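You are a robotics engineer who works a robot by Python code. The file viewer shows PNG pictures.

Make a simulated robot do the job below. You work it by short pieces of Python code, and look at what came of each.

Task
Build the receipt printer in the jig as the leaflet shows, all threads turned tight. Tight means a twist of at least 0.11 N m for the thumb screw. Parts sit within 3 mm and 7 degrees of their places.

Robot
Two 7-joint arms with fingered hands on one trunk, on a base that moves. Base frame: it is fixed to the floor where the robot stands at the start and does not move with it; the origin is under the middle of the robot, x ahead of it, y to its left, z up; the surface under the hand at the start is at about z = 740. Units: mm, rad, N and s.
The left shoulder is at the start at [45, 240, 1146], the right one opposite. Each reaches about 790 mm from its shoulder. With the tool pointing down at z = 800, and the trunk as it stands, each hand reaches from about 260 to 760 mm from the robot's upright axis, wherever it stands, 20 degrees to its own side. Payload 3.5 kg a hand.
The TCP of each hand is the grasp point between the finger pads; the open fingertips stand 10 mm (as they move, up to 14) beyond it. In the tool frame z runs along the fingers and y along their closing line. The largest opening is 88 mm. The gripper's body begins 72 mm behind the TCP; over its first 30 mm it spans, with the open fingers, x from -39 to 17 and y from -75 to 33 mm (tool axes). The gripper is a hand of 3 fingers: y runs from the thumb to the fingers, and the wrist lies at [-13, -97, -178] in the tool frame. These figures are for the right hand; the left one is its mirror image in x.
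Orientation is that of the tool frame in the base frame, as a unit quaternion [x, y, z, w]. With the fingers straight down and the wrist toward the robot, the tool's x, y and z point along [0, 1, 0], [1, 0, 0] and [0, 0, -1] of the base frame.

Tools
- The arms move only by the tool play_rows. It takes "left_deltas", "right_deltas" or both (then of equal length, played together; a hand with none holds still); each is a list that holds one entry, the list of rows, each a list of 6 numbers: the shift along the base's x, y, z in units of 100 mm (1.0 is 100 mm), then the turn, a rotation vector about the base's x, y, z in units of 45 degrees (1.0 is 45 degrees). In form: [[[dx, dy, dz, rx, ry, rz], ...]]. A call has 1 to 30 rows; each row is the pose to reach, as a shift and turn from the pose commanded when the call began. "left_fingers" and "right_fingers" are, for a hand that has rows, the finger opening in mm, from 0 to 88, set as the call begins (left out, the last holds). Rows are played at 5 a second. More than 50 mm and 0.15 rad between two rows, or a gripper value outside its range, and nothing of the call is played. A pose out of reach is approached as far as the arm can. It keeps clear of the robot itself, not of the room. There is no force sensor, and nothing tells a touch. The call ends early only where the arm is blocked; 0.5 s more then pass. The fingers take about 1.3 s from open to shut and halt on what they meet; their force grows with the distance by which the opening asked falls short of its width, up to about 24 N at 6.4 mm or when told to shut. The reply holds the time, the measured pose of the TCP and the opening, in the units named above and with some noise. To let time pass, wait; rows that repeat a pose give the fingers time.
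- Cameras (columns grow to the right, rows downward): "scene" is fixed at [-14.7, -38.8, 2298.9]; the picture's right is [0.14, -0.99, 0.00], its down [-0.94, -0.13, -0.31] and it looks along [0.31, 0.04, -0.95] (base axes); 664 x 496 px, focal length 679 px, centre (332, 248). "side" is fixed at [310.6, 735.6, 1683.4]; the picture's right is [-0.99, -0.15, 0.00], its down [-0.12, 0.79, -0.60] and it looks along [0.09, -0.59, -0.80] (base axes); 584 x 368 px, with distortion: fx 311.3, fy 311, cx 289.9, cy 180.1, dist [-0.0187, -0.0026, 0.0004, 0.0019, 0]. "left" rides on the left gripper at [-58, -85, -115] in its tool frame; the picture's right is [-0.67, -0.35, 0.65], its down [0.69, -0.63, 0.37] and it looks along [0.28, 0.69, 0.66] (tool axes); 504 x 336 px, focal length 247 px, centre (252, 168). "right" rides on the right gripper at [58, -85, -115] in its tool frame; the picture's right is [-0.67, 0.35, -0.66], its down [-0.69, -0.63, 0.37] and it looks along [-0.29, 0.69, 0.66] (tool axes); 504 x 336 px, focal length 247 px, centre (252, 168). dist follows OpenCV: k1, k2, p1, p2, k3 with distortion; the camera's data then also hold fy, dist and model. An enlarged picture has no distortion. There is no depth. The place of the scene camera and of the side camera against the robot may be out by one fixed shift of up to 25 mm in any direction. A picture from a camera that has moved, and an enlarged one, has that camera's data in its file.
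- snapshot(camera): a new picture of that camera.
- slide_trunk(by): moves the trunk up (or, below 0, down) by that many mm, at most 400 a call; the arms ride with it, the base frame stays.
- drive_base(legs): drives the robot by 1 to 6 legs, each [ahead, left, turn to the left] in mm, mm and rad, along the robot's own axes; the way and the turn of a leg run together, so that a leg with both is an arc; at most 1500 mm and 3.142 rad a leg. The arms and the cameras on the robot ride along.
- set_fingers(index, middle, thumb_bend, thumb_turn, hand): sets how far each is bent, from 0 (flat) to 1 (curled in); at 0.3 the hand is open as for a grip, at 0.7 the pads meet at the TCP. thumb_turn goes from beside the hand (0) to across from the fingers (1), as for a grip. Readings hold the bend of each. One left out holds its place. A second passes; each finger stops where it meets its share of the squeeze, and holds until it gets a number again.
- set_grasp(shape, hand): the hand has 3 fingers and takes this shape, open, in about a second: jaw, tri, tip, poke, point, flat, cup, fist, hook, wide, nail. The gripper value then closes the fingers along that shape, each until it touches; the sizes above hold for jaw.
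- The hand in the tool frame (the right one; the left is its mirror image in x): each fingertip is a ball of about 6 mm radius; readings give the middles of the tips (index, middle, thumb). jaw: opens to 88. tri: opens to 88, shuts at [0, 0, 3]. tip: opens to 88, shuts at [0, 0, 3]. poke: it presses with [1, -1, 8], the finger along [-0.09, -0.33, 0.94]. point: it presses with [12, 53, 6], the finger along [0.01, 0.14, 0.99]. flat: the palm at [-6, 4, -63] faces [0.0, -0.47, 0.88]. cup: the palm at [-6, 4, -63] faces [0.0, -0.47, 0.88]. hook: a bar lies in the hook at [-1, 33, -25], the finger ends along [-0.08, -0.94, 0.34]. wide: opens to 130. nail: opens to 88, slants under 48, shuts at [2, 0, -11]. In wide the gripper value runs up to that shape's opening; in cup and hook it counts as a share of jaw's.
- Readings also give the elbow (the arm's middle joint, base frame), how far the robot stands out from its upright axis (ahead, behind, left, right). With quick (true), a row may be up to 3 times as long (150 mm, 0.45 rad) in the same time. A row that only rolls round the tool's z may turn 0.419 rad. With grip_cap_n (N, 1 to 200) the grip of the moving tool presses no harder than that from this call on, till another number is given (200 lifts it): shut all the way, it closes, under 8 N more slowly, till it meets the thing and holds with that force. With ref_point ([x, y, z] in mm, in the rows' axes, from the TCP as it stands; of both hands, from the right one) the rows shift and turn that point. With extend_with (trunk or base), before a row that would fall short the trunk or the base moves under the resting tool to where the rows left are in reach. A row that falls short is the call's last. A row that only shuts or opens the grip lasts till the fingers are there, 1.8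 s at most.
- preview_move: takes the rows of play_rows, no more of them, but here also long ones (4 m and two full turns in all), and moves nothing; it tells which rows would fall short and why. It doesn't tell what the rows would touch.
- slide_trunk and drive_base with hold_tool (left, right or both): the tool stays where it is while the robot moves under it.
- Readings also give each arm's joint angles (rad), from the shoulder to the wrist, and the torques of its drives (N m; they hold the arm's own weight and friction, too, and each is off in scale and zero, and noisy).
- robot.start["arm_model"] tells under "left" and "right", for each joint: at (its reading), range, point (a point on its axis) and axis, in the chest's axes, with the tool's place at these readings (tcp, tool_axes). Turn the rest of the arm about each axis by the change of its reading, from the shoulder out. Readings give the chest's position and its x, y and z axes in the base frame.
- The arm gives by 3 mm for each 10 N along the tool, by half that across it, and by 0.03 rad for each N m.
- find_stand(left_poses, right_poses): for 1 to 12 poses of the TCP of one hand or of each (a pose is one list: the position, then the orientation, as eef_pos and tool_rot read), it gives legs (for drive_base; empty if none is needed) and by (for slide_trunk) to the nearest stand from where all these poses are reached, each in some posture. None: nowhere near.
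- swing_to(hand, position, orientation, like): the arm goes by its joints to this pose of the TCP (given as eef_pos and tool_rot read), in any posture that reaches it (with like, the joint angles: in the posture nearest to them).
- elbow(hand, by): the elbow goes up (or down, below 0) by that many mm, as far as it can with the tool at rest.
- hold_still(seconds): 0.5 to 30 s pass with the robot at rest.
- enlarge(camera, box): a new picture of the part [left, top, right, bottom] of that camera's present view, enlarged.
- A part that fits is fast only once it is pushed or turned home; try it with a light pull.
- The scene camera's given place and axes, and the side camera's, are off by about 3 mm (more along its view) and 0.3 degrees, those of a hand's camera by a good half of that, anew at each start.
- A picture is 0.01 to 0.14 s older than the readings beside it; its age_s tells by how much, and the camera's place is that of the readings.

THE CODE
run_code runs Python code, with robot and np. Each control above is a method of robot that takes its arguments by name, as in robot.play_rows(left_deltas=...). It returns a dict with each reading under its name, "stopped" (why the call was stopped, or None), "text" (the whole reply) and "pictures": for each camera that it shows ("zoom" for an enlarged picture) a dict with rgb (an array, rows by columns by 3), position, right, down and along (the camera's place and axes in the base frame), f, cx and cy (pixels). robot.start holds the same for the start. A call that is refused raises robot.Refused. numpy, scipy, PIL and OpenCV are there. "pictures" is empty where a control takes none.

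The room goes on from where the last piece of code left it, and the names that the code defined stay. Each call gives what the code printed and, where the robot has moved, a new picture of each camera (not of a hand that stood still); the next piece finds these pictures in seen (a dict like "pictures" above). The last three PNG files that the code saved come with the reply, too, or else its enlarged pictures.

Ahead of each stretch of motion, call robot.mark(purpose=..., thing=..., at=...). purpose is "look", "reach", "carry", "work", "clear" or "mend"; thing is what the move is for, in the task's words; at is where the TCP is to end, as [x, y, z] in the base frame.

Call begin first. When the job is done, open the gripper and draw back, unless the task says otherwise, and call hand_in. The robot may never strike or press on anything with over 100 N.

Request:
begin()

```text
The code runs in /workdir/runs/start0.
clock: 0.0
left_eef_pos: [364.0, 426.1, 1055.1]
left_tool_rot: [0.707, 0.707, -0.001, 0.0]
left_opening: 87.6
left_shape: jaw
left_bend: [0.3, 0.3, 0.3, 0.97]
left_fingertips: [[-6.0, 48.8, 2.9], [9.1, 50.0, 2.7], [0.5, -49.2, 1.3]]
left_joint angles: [-0.387, 1.431, 0.894, 2.236, 1.922, -1.611, 0.962]
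left_joint torques: [2.49, 9.06, 3.62, -0.04, -0.16, 0.24, 0.19]
left_elbow: [18.2, 542.6, 1132.5]
right_eef_pos: [405.4, -8.7, 1032.5]
right_tool_rot: [0.707, 0.707, -0.001, -0.001]
right_opening: 87.6
right_shape: jaw
right_bend: [0.3, 0.3, 0.3, 0.97]
right_fingertips: [[4.7, 48.7, 1.7], [-8.6, 49.9, 2.7], [-0.2, -50.2, 1.6]]
right_joint angles: [2.012, 0.761, -1.478, 2.211, -2.475, 1.806, -1.778]
right_joint torques: [10.72, 2.33, 6.65, -1.22, -0.51, -0.24, -0.04]
right_elbow: [345.7, -298.7, 1283.0]
trunk travel left (down, up): [-225.0, 230.0]
robot x, y, heading: [0.9, -0.0, -0.004]
stands out: [469.0, 230.0, 605.0, 362.0]
chest position: [14.5, 2.6, 1148.6]
chest axes: [[0.9899, -0.0002, -0.1419], [0.0, 1.0, -0.0015], [0.142, 0.0015, 0.9899]]
at 0 s; pictures: scene, right, left, side
```

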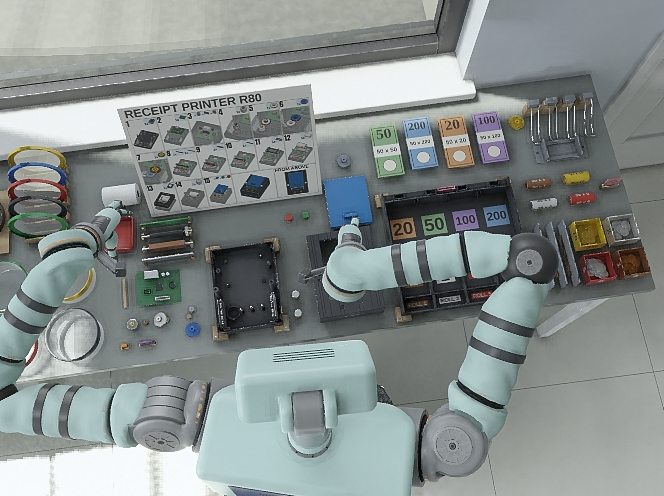

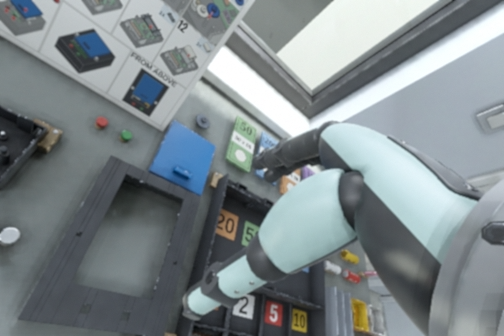

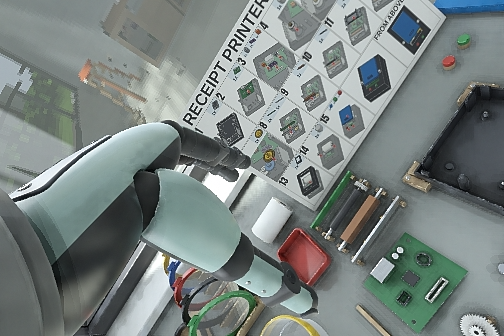

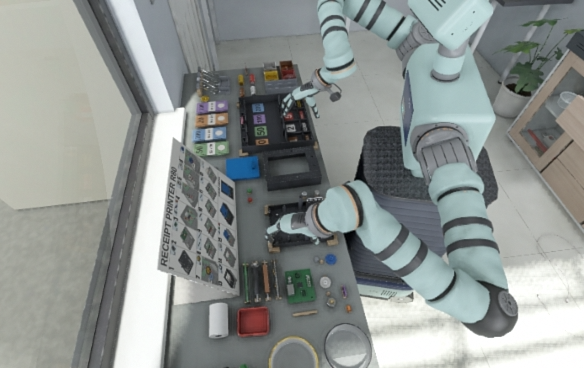

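```python
from PIL import Image
import os
def sv(p,name,scale=1):
    im=Image.fromarray(p['rgb'] if isinstance(p,dict) else p)
    if scale!=1: im=im.resize((int(im.width*scale),int(im.height*scale)),Image.LANCZOS)
    im.save(name)
r=robot.enlarge(camera='scene',box=[110,80,330,225])
print(r['text']); print({k:v for k,v in r['pictures']['zoom'].items() if k!='rgb'}, r['pictures']['zoom']['rgb'].shape)
print(robot.start['arm_model'])
```

```text
3.02 times; it has an f, cx and cy of its own
{'position': array([ -14.7,  -38.8, 2298.9]), 'right': array([ 0.1418, -0.9899,  0.    ]), 'down': array([-0.9413, -0.1348, -0.3096]), 'along': array([ 0.3064,  0.0439, -0.9509]), 'f': 2048.7, 'cx': 670.0, 'cy': 536.2, 'age_s': 0.129} (496, 664, 3)
{'left': {'at': [-0.38746, 1.43117, 0.89378, 2.23577, 1.92248, -1.61181, 0.96185], 'range': [[-1.15192, 2.96706], [-0.40143, 2.56563], [-2.56563, 2.56563], [0.03491, 2.51327], [-2.86234, 2.86234], [-2.86234, 2.86234], [-3.00197, 3.00197]], 'point': [[37.3, 171.3, 1.2], [29.7, 238.3, 2.7], [15.2, 326.9, -7.1], [5.7, 539.3, -15.5], [87.0, 523.5, 32.9], [235.6, 435.4, 122.0], [274.7, 435.5, 83.3]], 'axis': [[0.0009, -0.9549, -0.2969], [0.9266, 0.1124, -0.3588], [0.1608, -0.9811, 0.108], [0.5094, -0.0112, -0.8605], [-0.7645, 0.4532, -0.4585], [-0.8555, -0.4946, -0.1534], [-0.7101, -0.0013, 0.7041]], 'slides': [False, False, False, False, False, False, False], 'tcp': [357.0, 423.1, -40.1], 'tool_axes': [[0.0005, 1.0, 0.0023], [0.9897, -0.0008, 0.1434], [0.1434, 0.0022, -0.9897]]}, 'right': {'at': [2.01289, 0.76131, -1.47794, 2.21098, -2.47558, 1.80729, -1.77936], 'range': [[-1.15192, 2.96706], [-0.40143, 2.56563], [-2.56563, 2.56563], [0.03491, 2.51327], [-2.86234, 2.86234], [-2.86234, 2.86234], [-3.00197, 3.00197]], 'point': [[37.3, -174.7, 0.7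], [55.3, -233.7, 27.8], [128.3, -262.0, 72.9], [309.1, -300.9, 178.0], [316.3, -206.6, 162.3], [278.7, -24.9, 104.4], [317.8, -24.8, 65.6]], 'axis': [[-0.0005, -0.9558, 0.2941], [0.4298, -0.2657, -0.8629], [0.8083, -0.3126, 0.4989], [-0.4653, 0.18, 0.8667], [-0.1936, 0.9347, -0.2981], [-0.2421, 0.181, -0.9532], [0.7096, 0.002, -0.7046]], 'slides': [False, False, False, False, False, False, False], 'tcp': [400.0, -11.8, -57.8], 'tool_axes': [[-0.0008, 1.0, 0.002], [0.9898, 0.0005, 0.1427], [0.1427, 0.0021, -0.9898]]}}
at 0 s; pictures: 002_zoom.png
```

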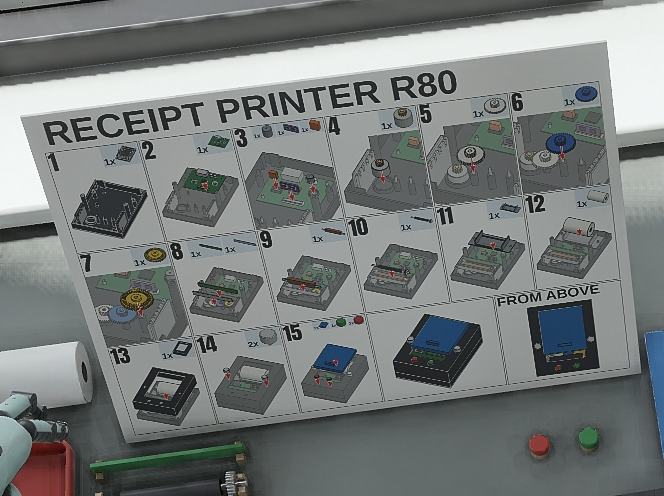

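```python
def zoom(cam,box,name=None,scale=1):
    r=robot.enlarge(camera=cam,box=[float(b) for b in box])
    p=r['pictures']['zoom']
    if name: sv(p,name,scale)
    return p
z1=zoom('scene',[120,112,200,172],'a.png',1.6)
z2=zoom('scene',[180,105,260,165],'b.png',1.6)
z3=zoom('scene',[240,98,320,158],'c.png',1.6)
```

```text
at 0 s; pictures: a.png, b.png, c.png
```

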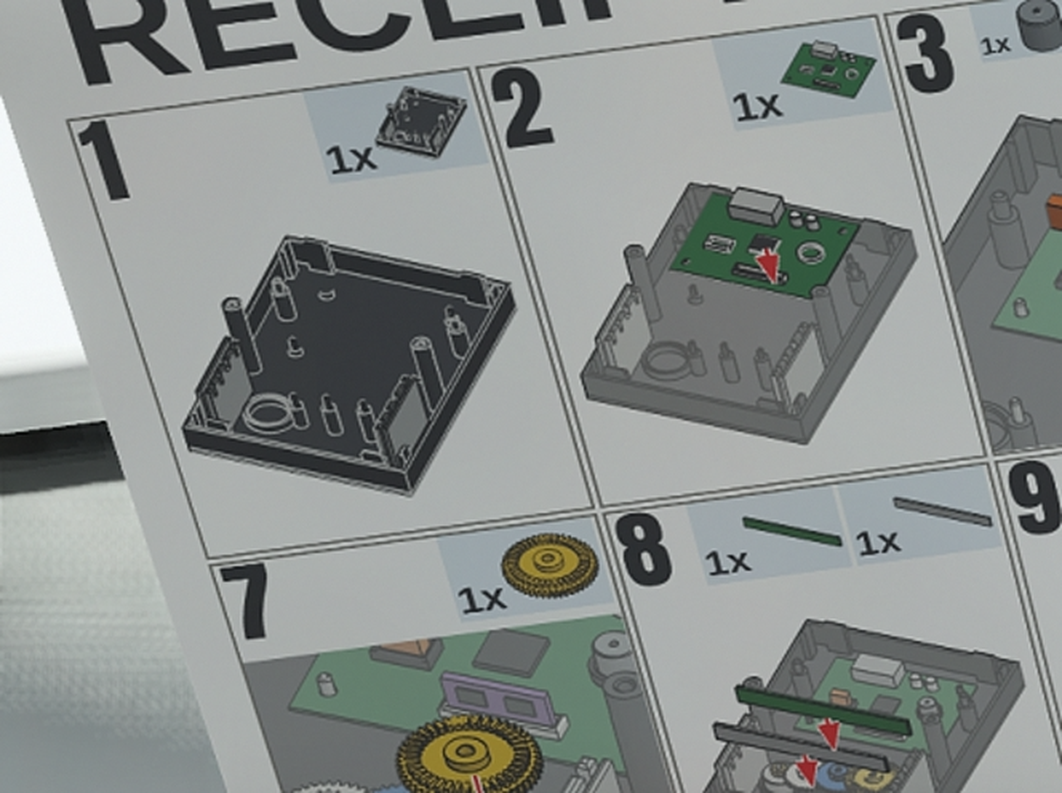

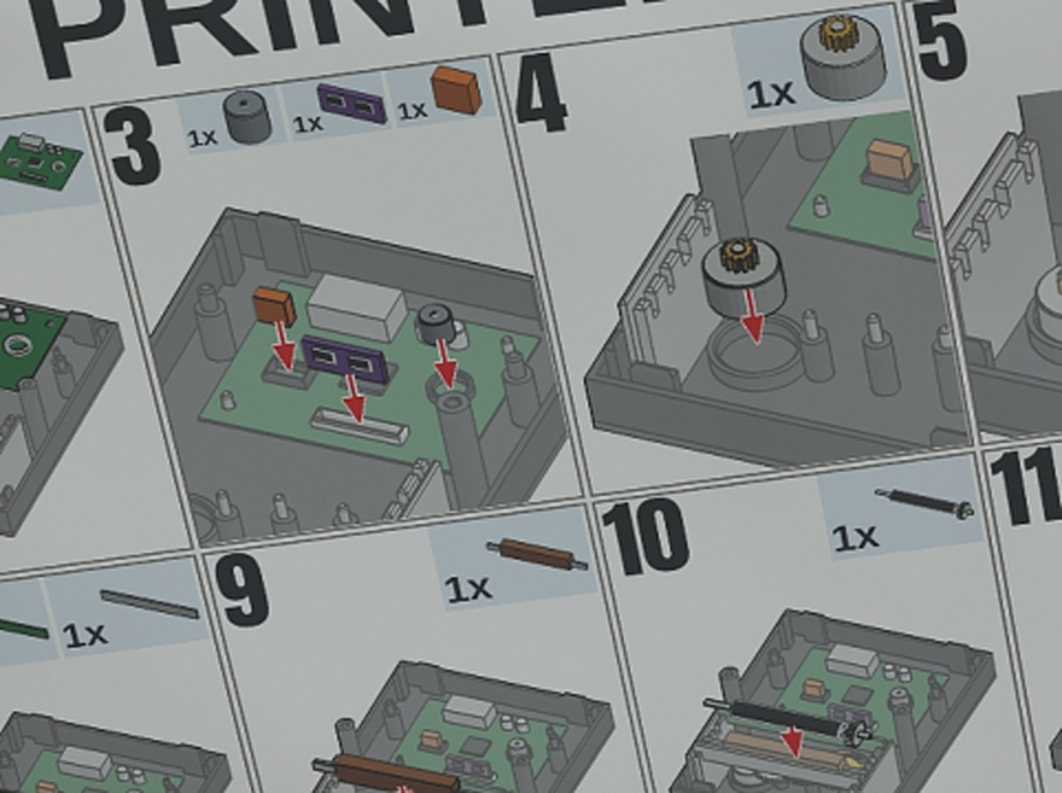

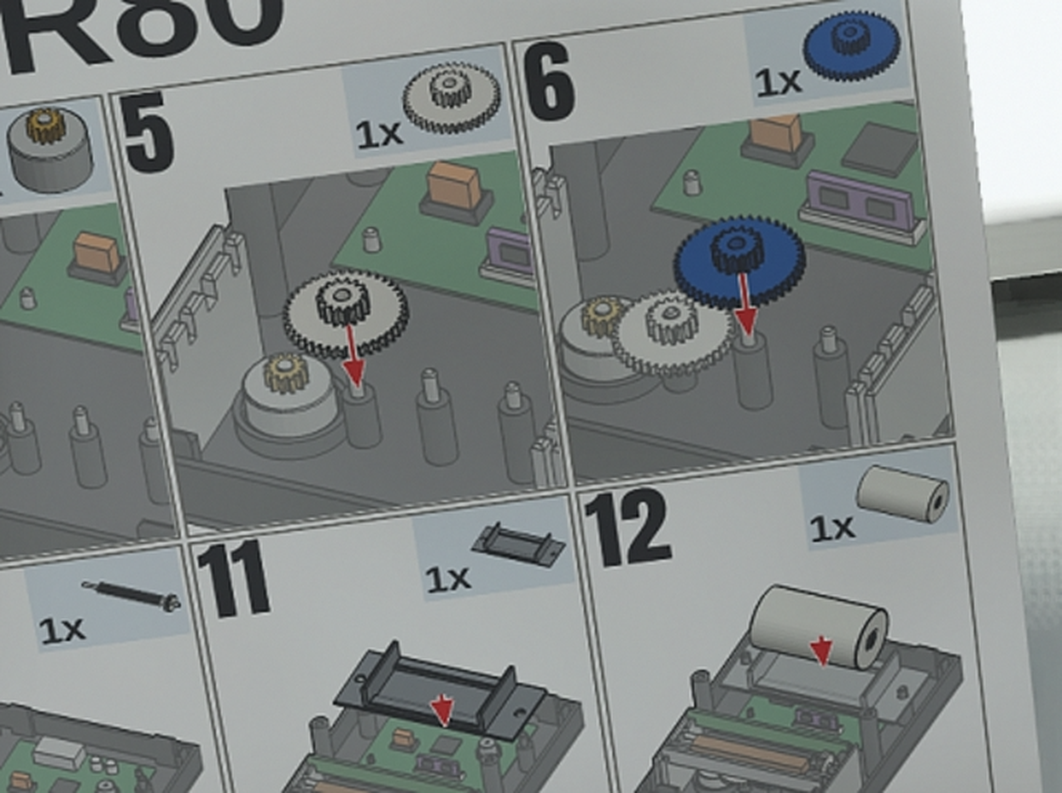

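```python
z1=zoom('scene',[130,148,210,208+10],'a.png',1.6)
z2=zoom('scene',[185,143,265,213],'b.png',1.6)
z3=zoom('scene',[240,138,320,208],'c.png',1.6)
```

```text
at 0 s; pictures: a.png, b.png, c.png
```

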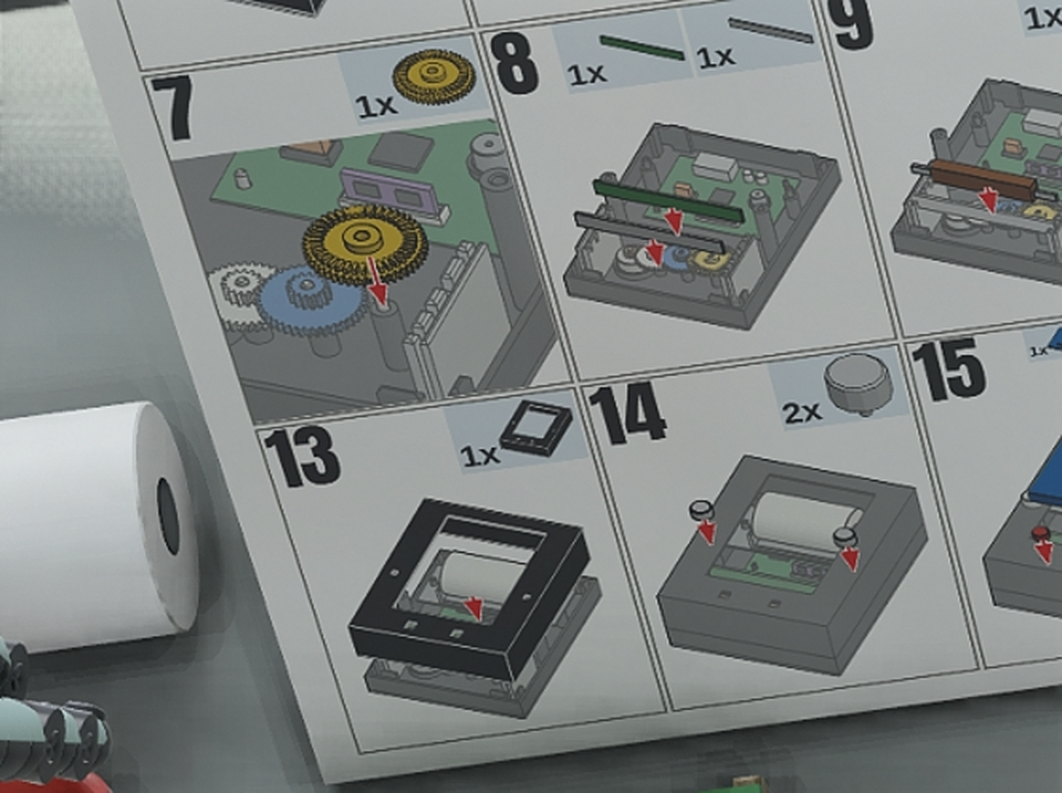

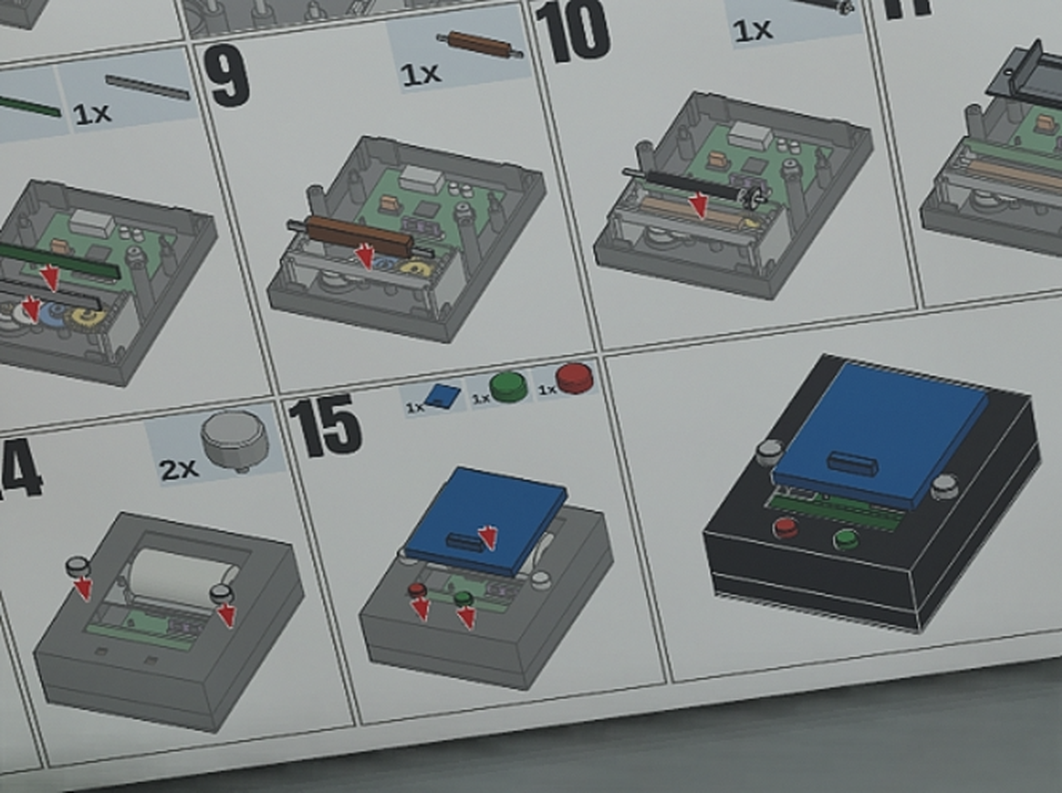

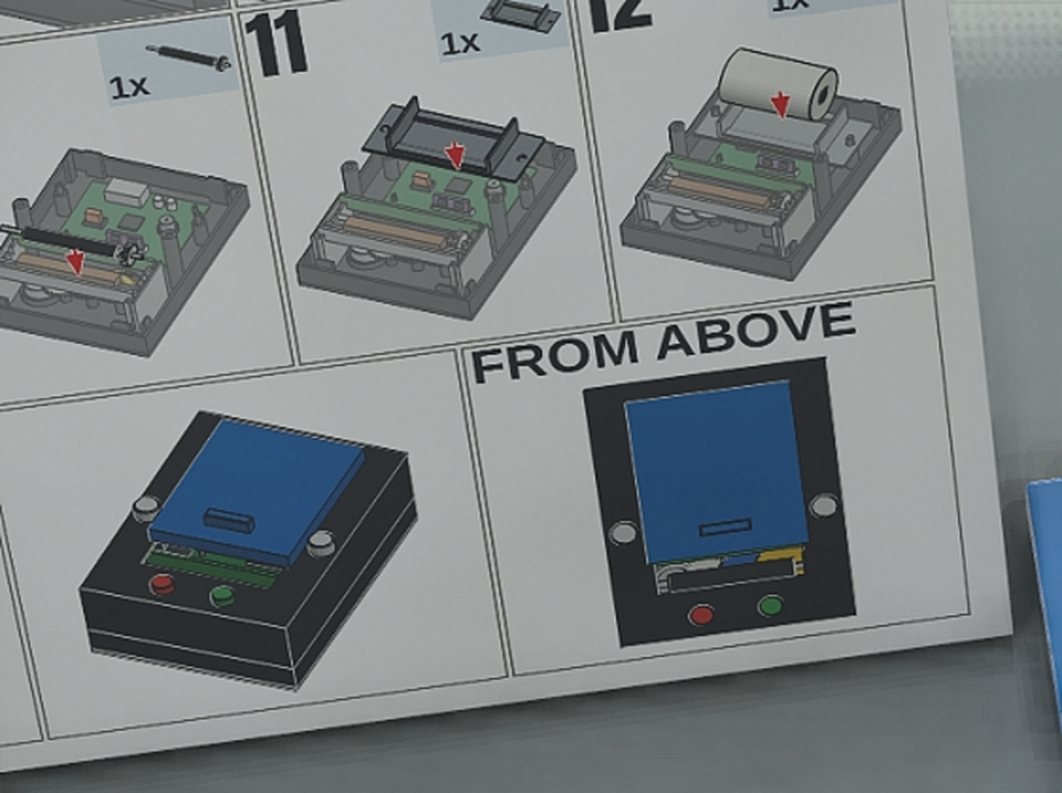

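```python
z1=zoom('scene',[100,210,210,292],'a.png',1.6)
z2=zoom('scene',[105,275,215,357],'b.png',1.6)
z3=zoom('scene',[190,235,320,345],'c.png',1.6)
```

```text
at 0 s; pictures: a.png, b.png, c.png
```

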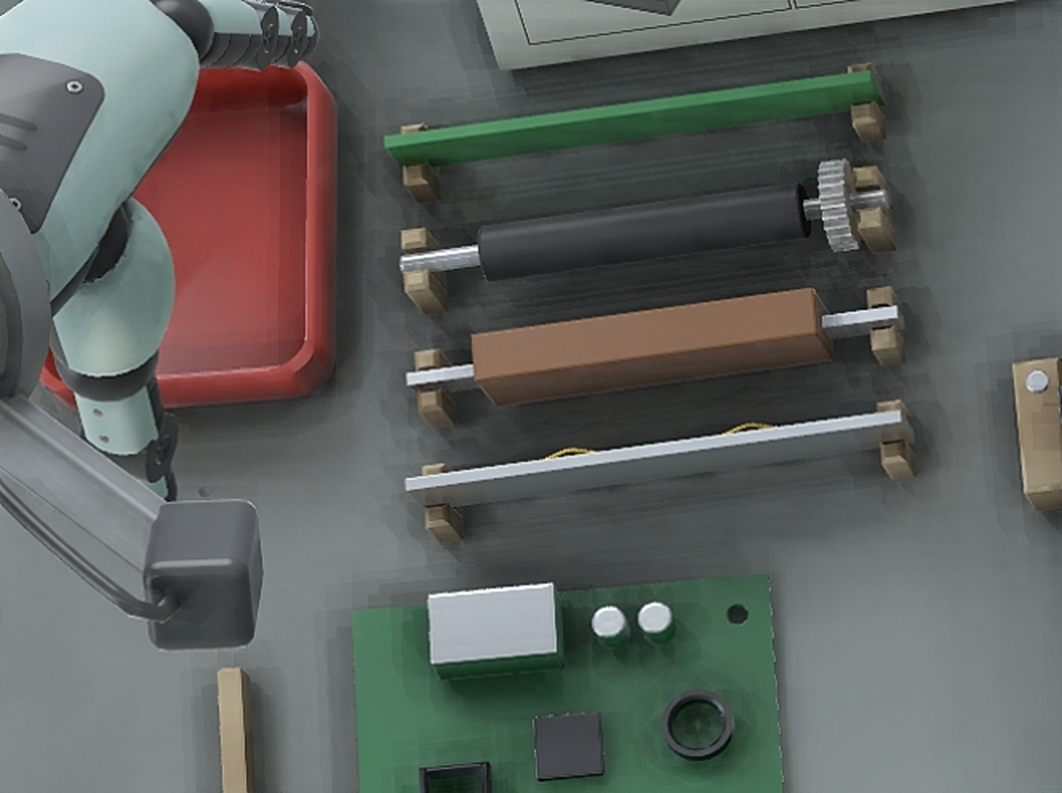

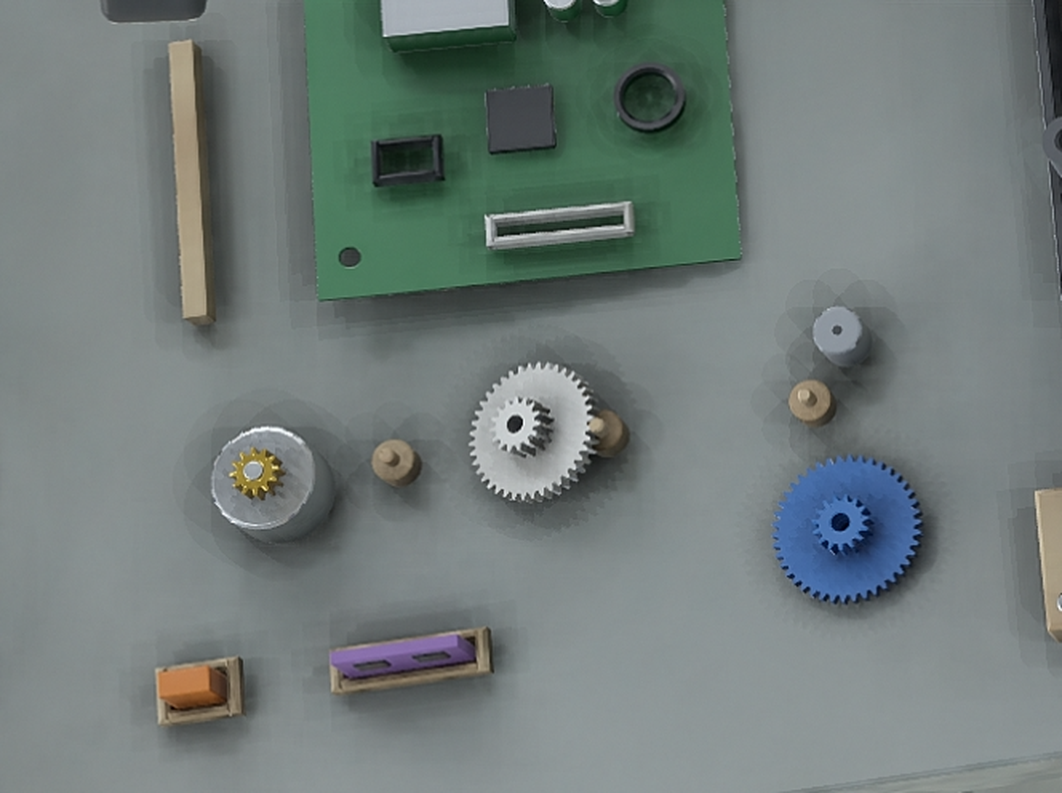

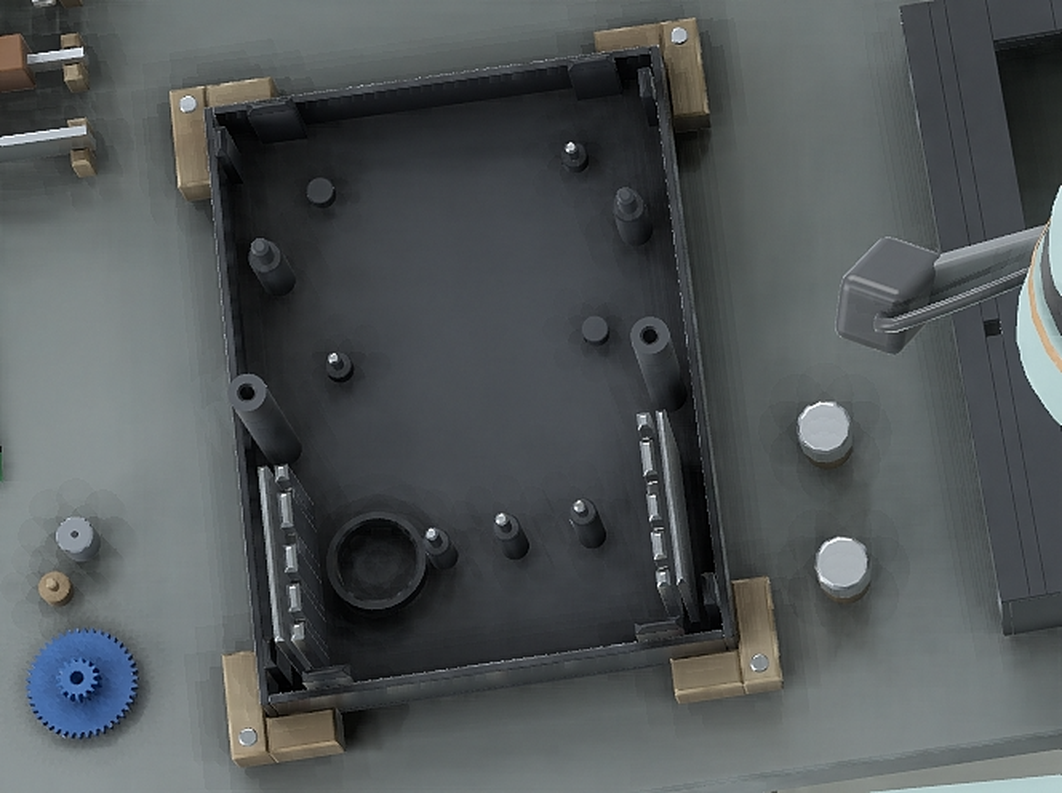

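```python
z1=zoom('scene',[270,140,400,237],'a.png',1.6)
z2=zoom('scene',[480,70,660,204],'b.png',1.6)
z3=zoom('scene',[0,130,160,380],'c.png',1.6)
```

```text
at 0 s; pictures: a.png, b.png, c.png
```

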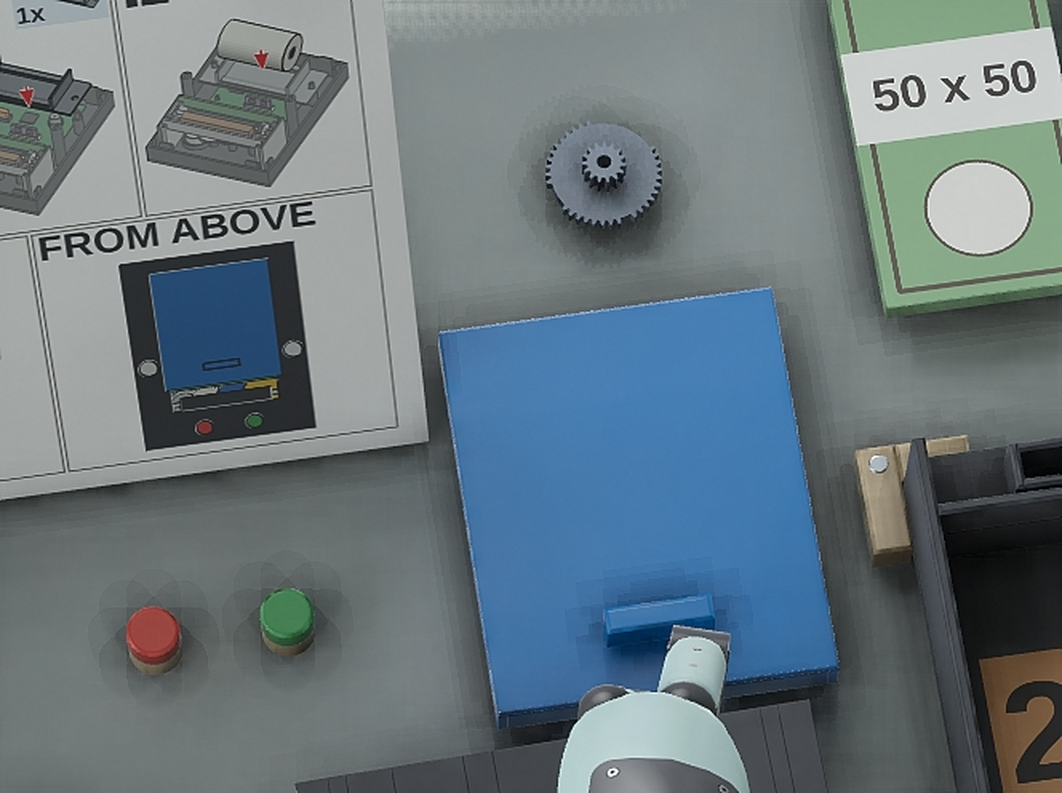

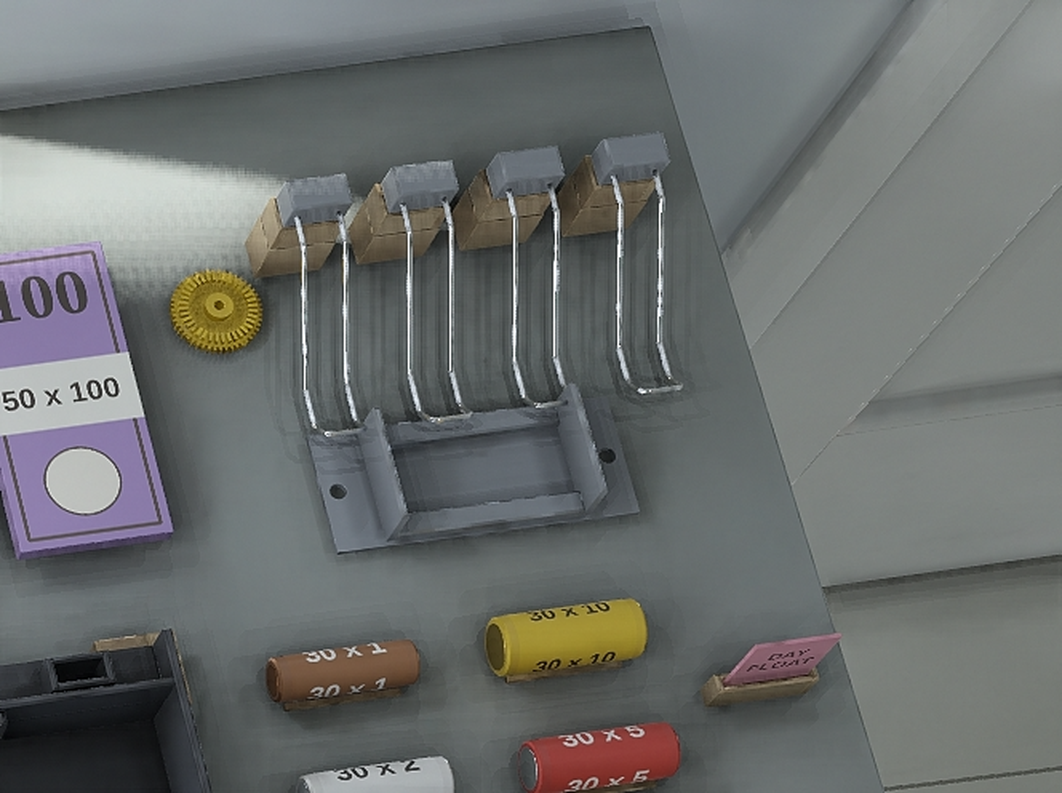

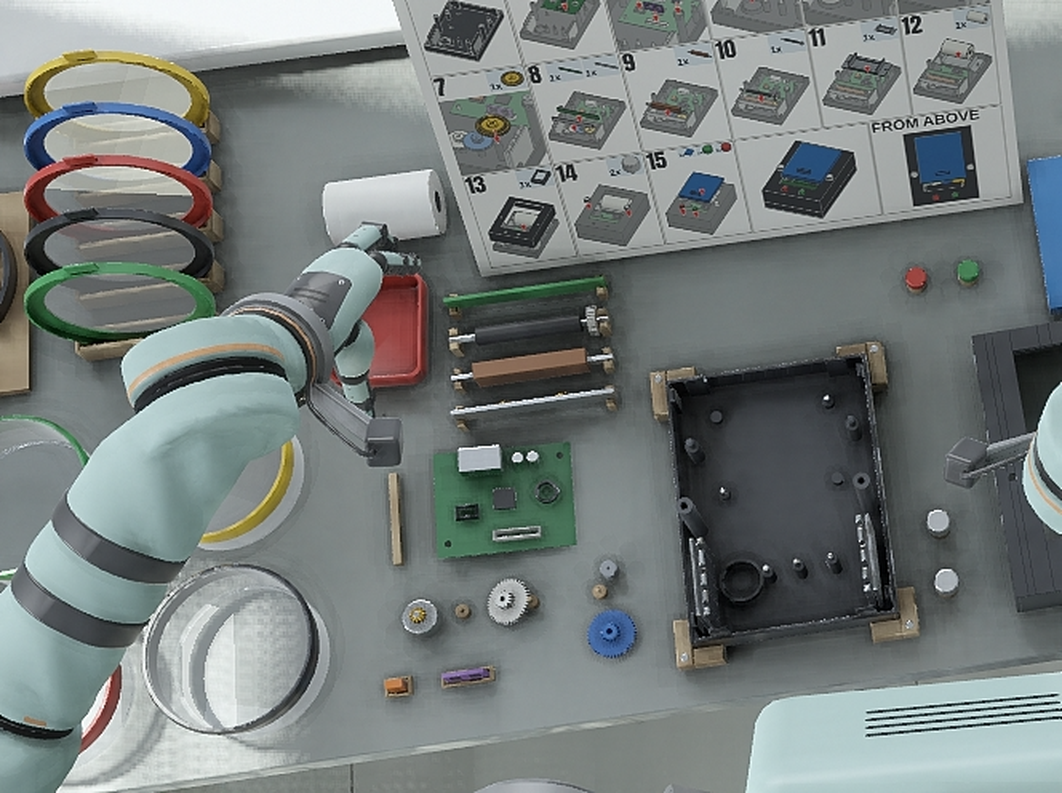

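```python
z1=zoom('side',[190,230,380,368],'a.png',1.8)
z2=zoom('side',[210,130,360,250],'b.png',1.8)
z3=zoom('side',[180,55,340,165],'c.png',1.8)
```

```text
at 0 s; pictures: a.png, b.png, c.png
```

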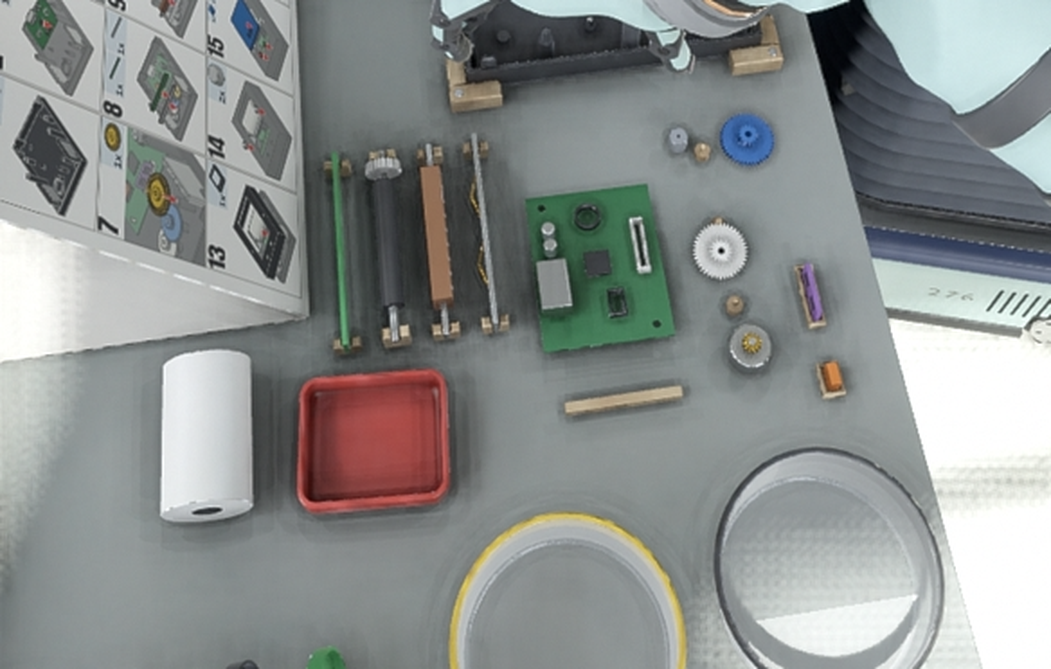

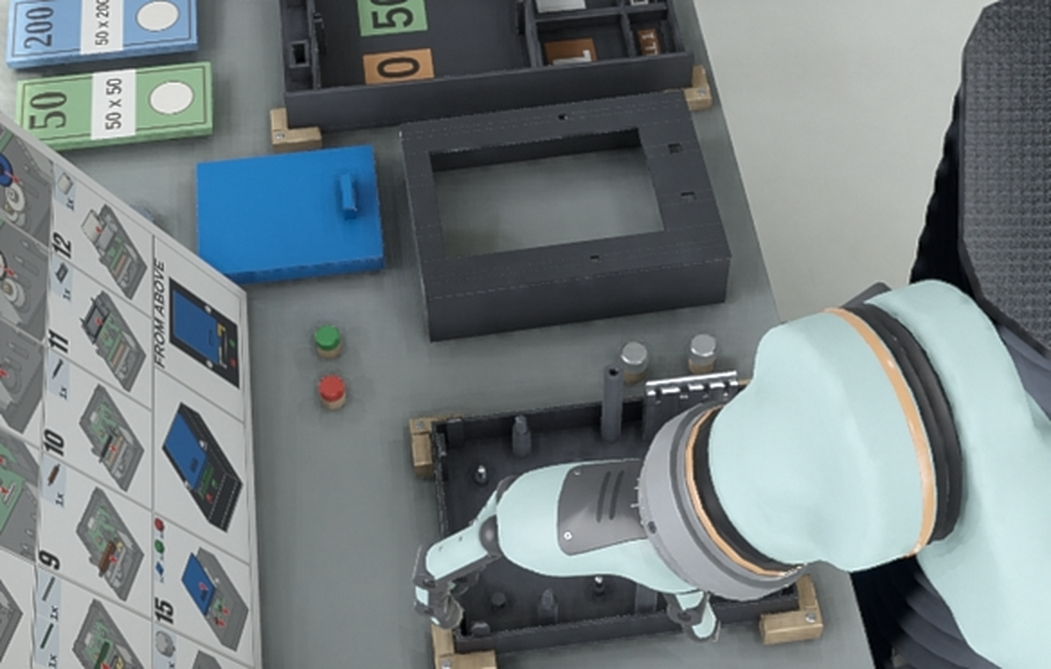

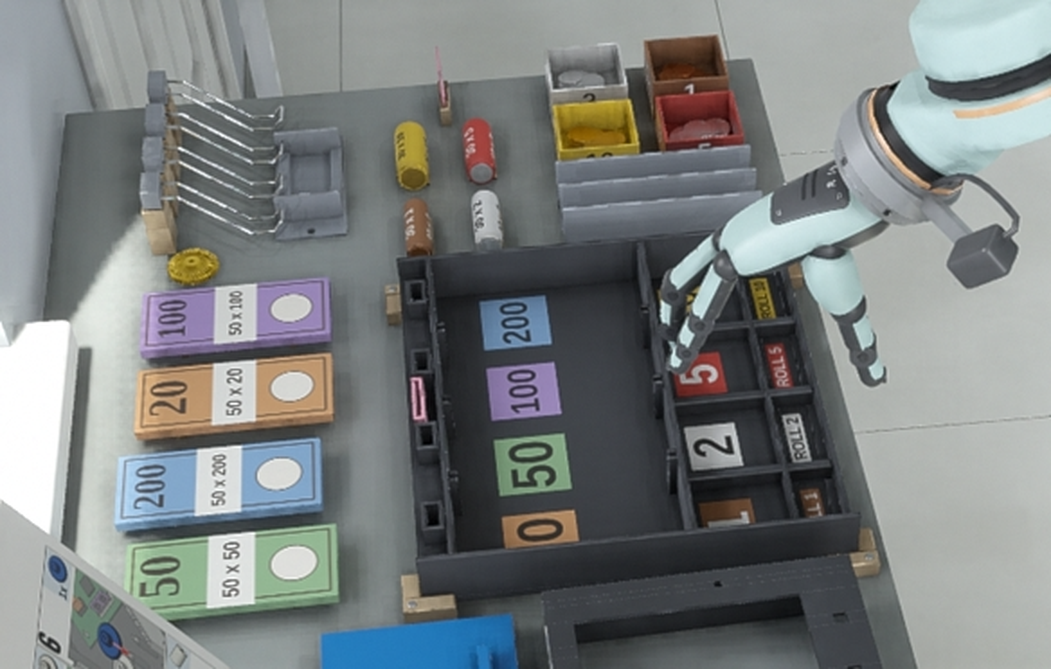

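```python
import cv2, json, pickle
from scipy.spatial.transform import Rotation as Rot
from scipy.optimize import least_squares
np.set_printoptions(precision=2,suppress=True,linewidth=160)
S=robot.start
for c,p in S['pictures'].items(): print(c,{k:v for k,v in p.items() if k!='rgb'})
print([k for k in S.keys()])
PIC={}
def Z(cam,box,name,scale=1.6,key=None):
    p=zoom(cam,box); p['cam']=cam; p['scale']=scale
    sv(p,name+'.png',scale); PIC[key or name]=p
    return p
Z('left',[300,150,470,336],'L0a')
Z('left',[380,20,504,220],'L0b')
Z('right',[0,90,220,260],'R0a')
```

```text
scene {'position': array([ -14.7,  -38.8, 2298.9]), 'right': array([ 0.14, -0.99,  0.  ]), 'down': array([-0.94, -0.13, -0.31]), 'along': array([ 0.31,  0.04, -0.95]), 'f': 678.8, 'cx': 332.0, 'cy': 248.0, 'age_s': 0.129}
right {'position': array([ 319.4,   51.3, 1146.8]), 'right': array([ 0.35, -0.67,  0.66]), 'down': array([-0.63, -0.69, -0.36]), 'along': array([ 0.69, -0.28, -0.66]), 'f': 247.2, 'cx': 252.0, 'cy': 168.0, 'age_s': 0.118}
left {'position': array([ 278.1,  368.7, 1168.9]), 'right': array([-0.35, -0.67, -0.65]), 'down': array([-0.63,  0.69, -0.37]), 'along': array([ 0.7 ,  0.28, -0.66]), 'f': 247.2, 'cx': 252.0, 'cy': 168.0, 'age_s': 0.123}
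side {'position': array([ 310.6,  735.6, 1683.4]), 'right': array([-0.99, -0.15,  0.  ]), 'down': array([-0.12,  0.79, -0.6 ]), 'along': array([ 0.09, -0.59, -0.8 ]), 'f': 311.3, 'cx': 289.9, 'cy': 180.1, 'fy': 311.0, 'dist': array([-0.02, -0.  ,  0.  ,  0.  ,  0.  ]), 'model': 'radial', 'age_s': 0.114}
['stopped', 'text', 'clock', 'left_eef_pos', 'left_tool_rot', 'left_opening', 'left_shape', 'left_bend', 'left_fingertips', 'left_joint angles', 'left_joint torques', 'left_elbow', 'right_eef_pos', 'right_tool_rot', 'right_opening', 'right_shape', 'right_bend', 'right_fingertips', 'right_joint angles', 'right_joint torques', 'right_elbow', 'trunk travel left (down, up)', 'robot x, y, heading', 'stands out', 'chest position', 'chest axes', 'pictures', 'arm_model']
at 0 s; pictures: L0a.png, L0b.png, R0a.png
```

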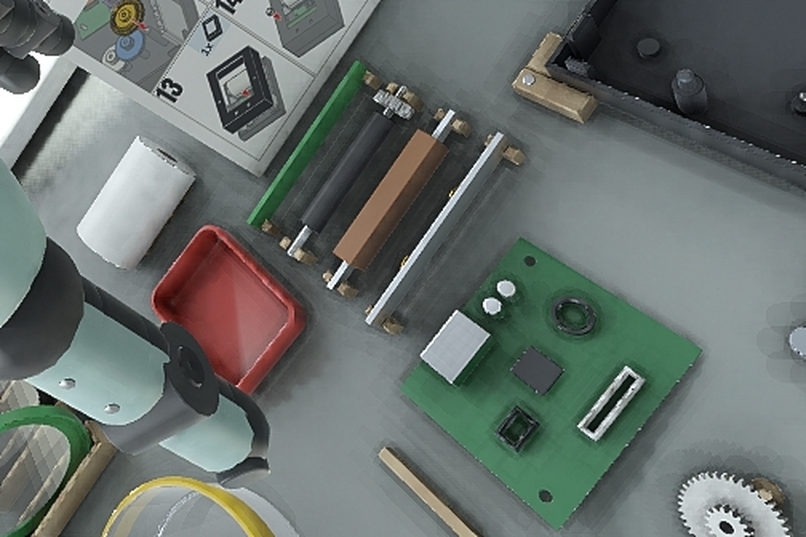

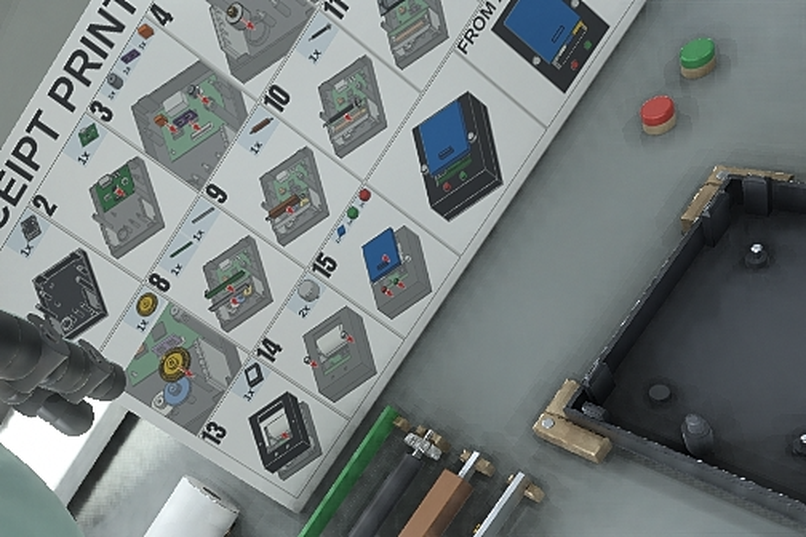

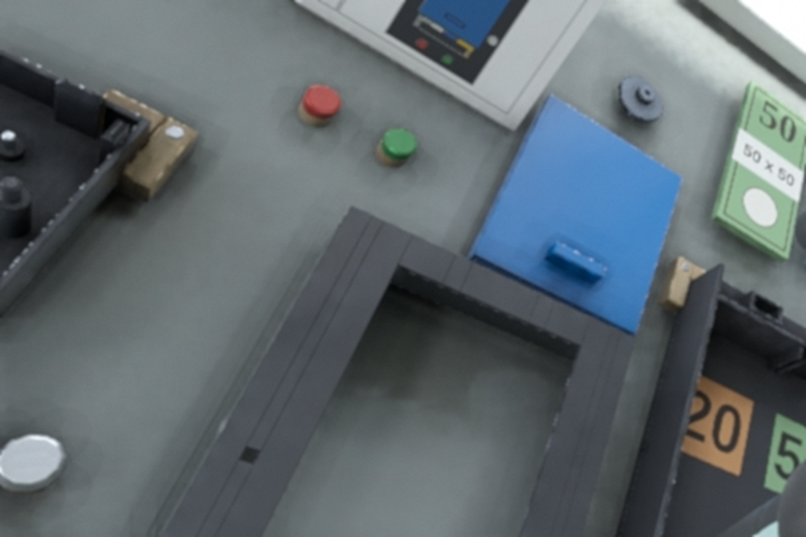

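```python
import time
SZ={'scene':(664,496),'side':(584,368),'left':(504,336),'right':(504,336)}
F0={c:S['pictures'][c]['f'] for c in SZ}
C0={c:(S['pictures'][c]['cx'],S['pictures'][c]['cy']) for c in SZ}
def mosaic(cam,box,k=6.0):
    W,H=SZ[cam]; tw,th=W/k,H/k
    l,t,r,b=box
    nx=max(1,int(np.ceil((r-l-tw)/(tw*0.92)-1e-6))+1); ny=max(1,int(np.ceil((b-t-th)/(th*0.92)-1e-6))+1)
    xs=np.linspace(l,max(l,r-tw),nx); ys=np.linspace(t,max(t,b-th),ny)
    f=F0[cam]*k; cx=(C0[cam][0]-l)*k; cy=(C0[cam][1]-t)*k
    OW,OH=int(max(r-l,tw)*k),int(max(b-t,th)*k)
    acc=np.zeros((OH,OW,3),np.float32); wt=np.zeros((OH,OW),np.float32); metas=[]
    for y in ys:
        for x in xs:
            p=zoom(cam,[x,y,x+tw,y+th]); metas.append(p)
            s=f/p['f']
            # pixel centres at +0.5
            M=np.array([[s,0,(0.5-p['cx'])*s+cx-0.5],[0,s,(0.5-p['cy'])*s+cy-0.5]])
            h,w=p['rgb'].shape[:2]
            m=np.minimum.outer(np.minimum(np.arange(h)+1,h-np.arange(h)),np.minimum(np.arange(w)+1,w-np.arange(w))).astype(np.float32)**2
            mw=cv2.warpAffine(m,M,(OW,OH))
            acc+=cv2.warpAffine(p['rgb'].astype(np.float32),M,(OW,OH),flags=cv2.INTER_CUBIC,borderMode=cv2.BORDER_REPLICATE)*mw[...,None]; wt+=mw
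    out={k_:np.mean([m_[k_] for m_ in metas],axis=0) for k_ in ('position','right','down','along')}
    out.update(rgb=np.clip(acc/np.maximum(wt,1e-6)[...,None],0,255).astype(np.uint8),f=f,cx=cx,cy=cy,cam=cam,n=len(metas),
               spread=np.std([m_['position'] for m_ in metas],axis=0))
    return out
t0=time.time()
p=zoom('scene',[100,210,100+664/6,210+496/6]); print(p['f'],p['cx'],p['cy'],(332-100)*6,(248-210)*6,time.time()-t0)
p=zoom('side',[200,210,200+584/6,210+368/6]); print({k:v for k,v in p.items() if k!='rgb'},p['rgb'].shape)
np.set_printoptions(precision=4,suppress=True,linewidth=160)
for i in range(3):
    p=zoom('left',[300,210,300+84,210+56]); print({k:v for k,v in p.items() if k!='rgb'},p['rgb'].shape)
print(time.time()-t0)
```

```text
4071.1 1391.5 227.9 1392 228 1.30881929397583
{'position': array([ 310.6,  735.6, 1683.4]), 'right': array([-0.99, -0.15,  0.  ]), 'down': array([-0.12,  0.79, -0.6 ]), 'along': array([ 0.09, -0.59, -0.8 ]), 'f': 1858.9, 'cx': 539.5, 'cy': -176.8, 'age_s': 0.114} (372, 584, 3)
{'position': array([ 278.1,  368.7, 1168.9]), 'right': array([-0.3509, -0.6704, -0.6538]), 'down': array([-0.6273,  0.6867, -0.3674]), 'along': array([ 0.6953,  0.2812, -0.6615]), 'f': 1483.4, 'cx': -288.0, 'cy': -252.0, 'age_s': 0.123} (336, 504, 3)
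{'position': array([ 278.1,  368.7, 1168.9]), 'right': array([-0.3509, -0.6704, -0.6538]), 'down': array([-0.6273,  0.6867, -0.3674]), 'along': array([ 0.6953,  0.2812, -0.6615]), 'f': 1483.4, 'cx': -288.0, 'cy': -252.0, 'age_s': 0.123} (336, 504, 3)
{'position': array([ 278.1,  368.7, 1168.9]), 'right': array([-0.3509, -0.6704, -0.6538]), 'down': array([-0.6273,  0.6867, -0.3674]), 'along': array([ 0.6953,  0.2812, -0.6615]), 'f': 1483.4, 'cx': -288.0, 'cy': -252.0, 'age_s': 0.123} (336, 504, 3)
3.6770524978637695
at 0 s; pictures: 023_zoom.png, 024_zoom.png, 025_zoom.png
```

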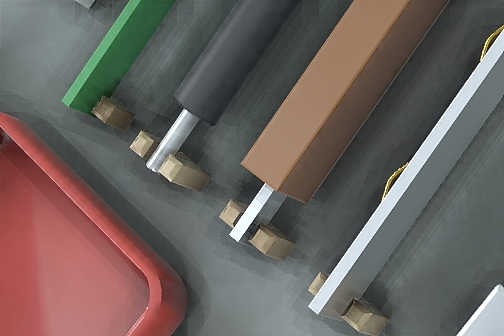

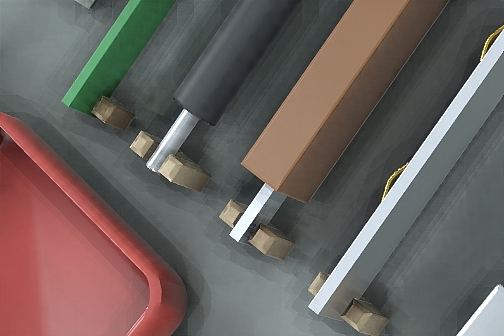

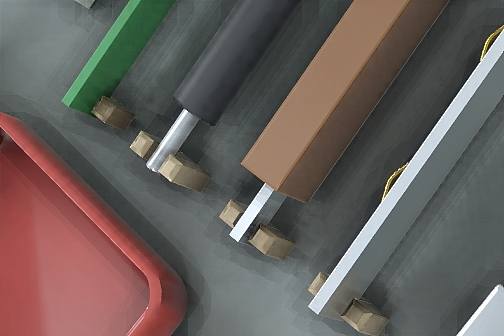

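```python
t0=time.time()
M={}
M['scene']=mosaic('scene',[90,130,400,360])
M['side']=mosaic('side',[200,140,365,345])
M['left']=mosaic('left',[240,20,504,336])
M['right']=mosaic('right',[0,90,225,336])
for c in M: sv(M[c],f'M0_{c}.png'); print(c,M[c]['rgb'].shape,M[c]['n'])
print(time.time()-t0)
M0=M
def view(p,box,name,scale=None,pts=None,grid=50,gamma=1.0,maxw=1100,lines=None):
    l,t,r,b=[int(v) for v in box]
    H,W=p['rgb'].shape[:2]
    im=np.zeros((b-t,r-l,3),np.uint8)
    l2,t2,r2,b2=max(l,0),max(t,0),min(r,W),min(b,H)
    im[t2-t:b2-t,l2-l:r2-l]=p['rgb'][t2:b2,l2:r2]
    if gamma!=1: im=(255*(im/255.)**gamma).astype(np.uint8)
    if scale is None: scale=min(maxw/(r-l),900/(b-t))
    im=cv2.resize(im,None,fx=scale,fy=scale,interpolation=cv2.INTER_CUBIC)
    im=np.ascontiguousarray(im)
    if grid:
        for x in range((l//grid+1)*grid,r,grid):
            X=int(round((x-l)*scale)); cv2.line(im,(X,0),(X,8),(255,255,0),1); cv2.putText(im,str(x),(X-14,20),0,0.4,(255,255,0),1)
        for y in range((t//grid+1)*grid,b,grid):
            Y=int(round((y-t)*scale)); cv2.line(im,(0,Y),(8,Y),(255,255,0),1); cv2.putText(im,str(y),(10,Y+4),0,0.4,(255,255,0),1)
    if lines is not None:
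        for L in lines:
            col=(255,0,255)
            if isinstance(L,tuple): L,col=L
            q=((np.array(L)-[l,t])*scale-0.5)*16
            cv2.polylines(im,[np.round(q).astype(np.int32)],False,col,1,cv2.LINE_AA,4)
    if pts is not None:
        for q in pts:
            X,Y=(q[0]-l)*scale-0.5,(q[1]-t)*scale-0.5
            cv2.drawMarker(im,(int(round(X)),int(round(Y))),(255,0,0),cv2.MARKER_CROSS,9,1)
    Image.fromarray(im).save(name if name.endswith('.png') else name+'.png')
    return scale
```

```text
scene (1380, 1860, 3) 9
side (1230, 990, 3) 8
left (1896, 1584, 3) 28
right (1476, 1350, 3) 15
71.1203384399414
at 0 s; pictures: M0_side.png, M0_left.png, M0_right.png
```

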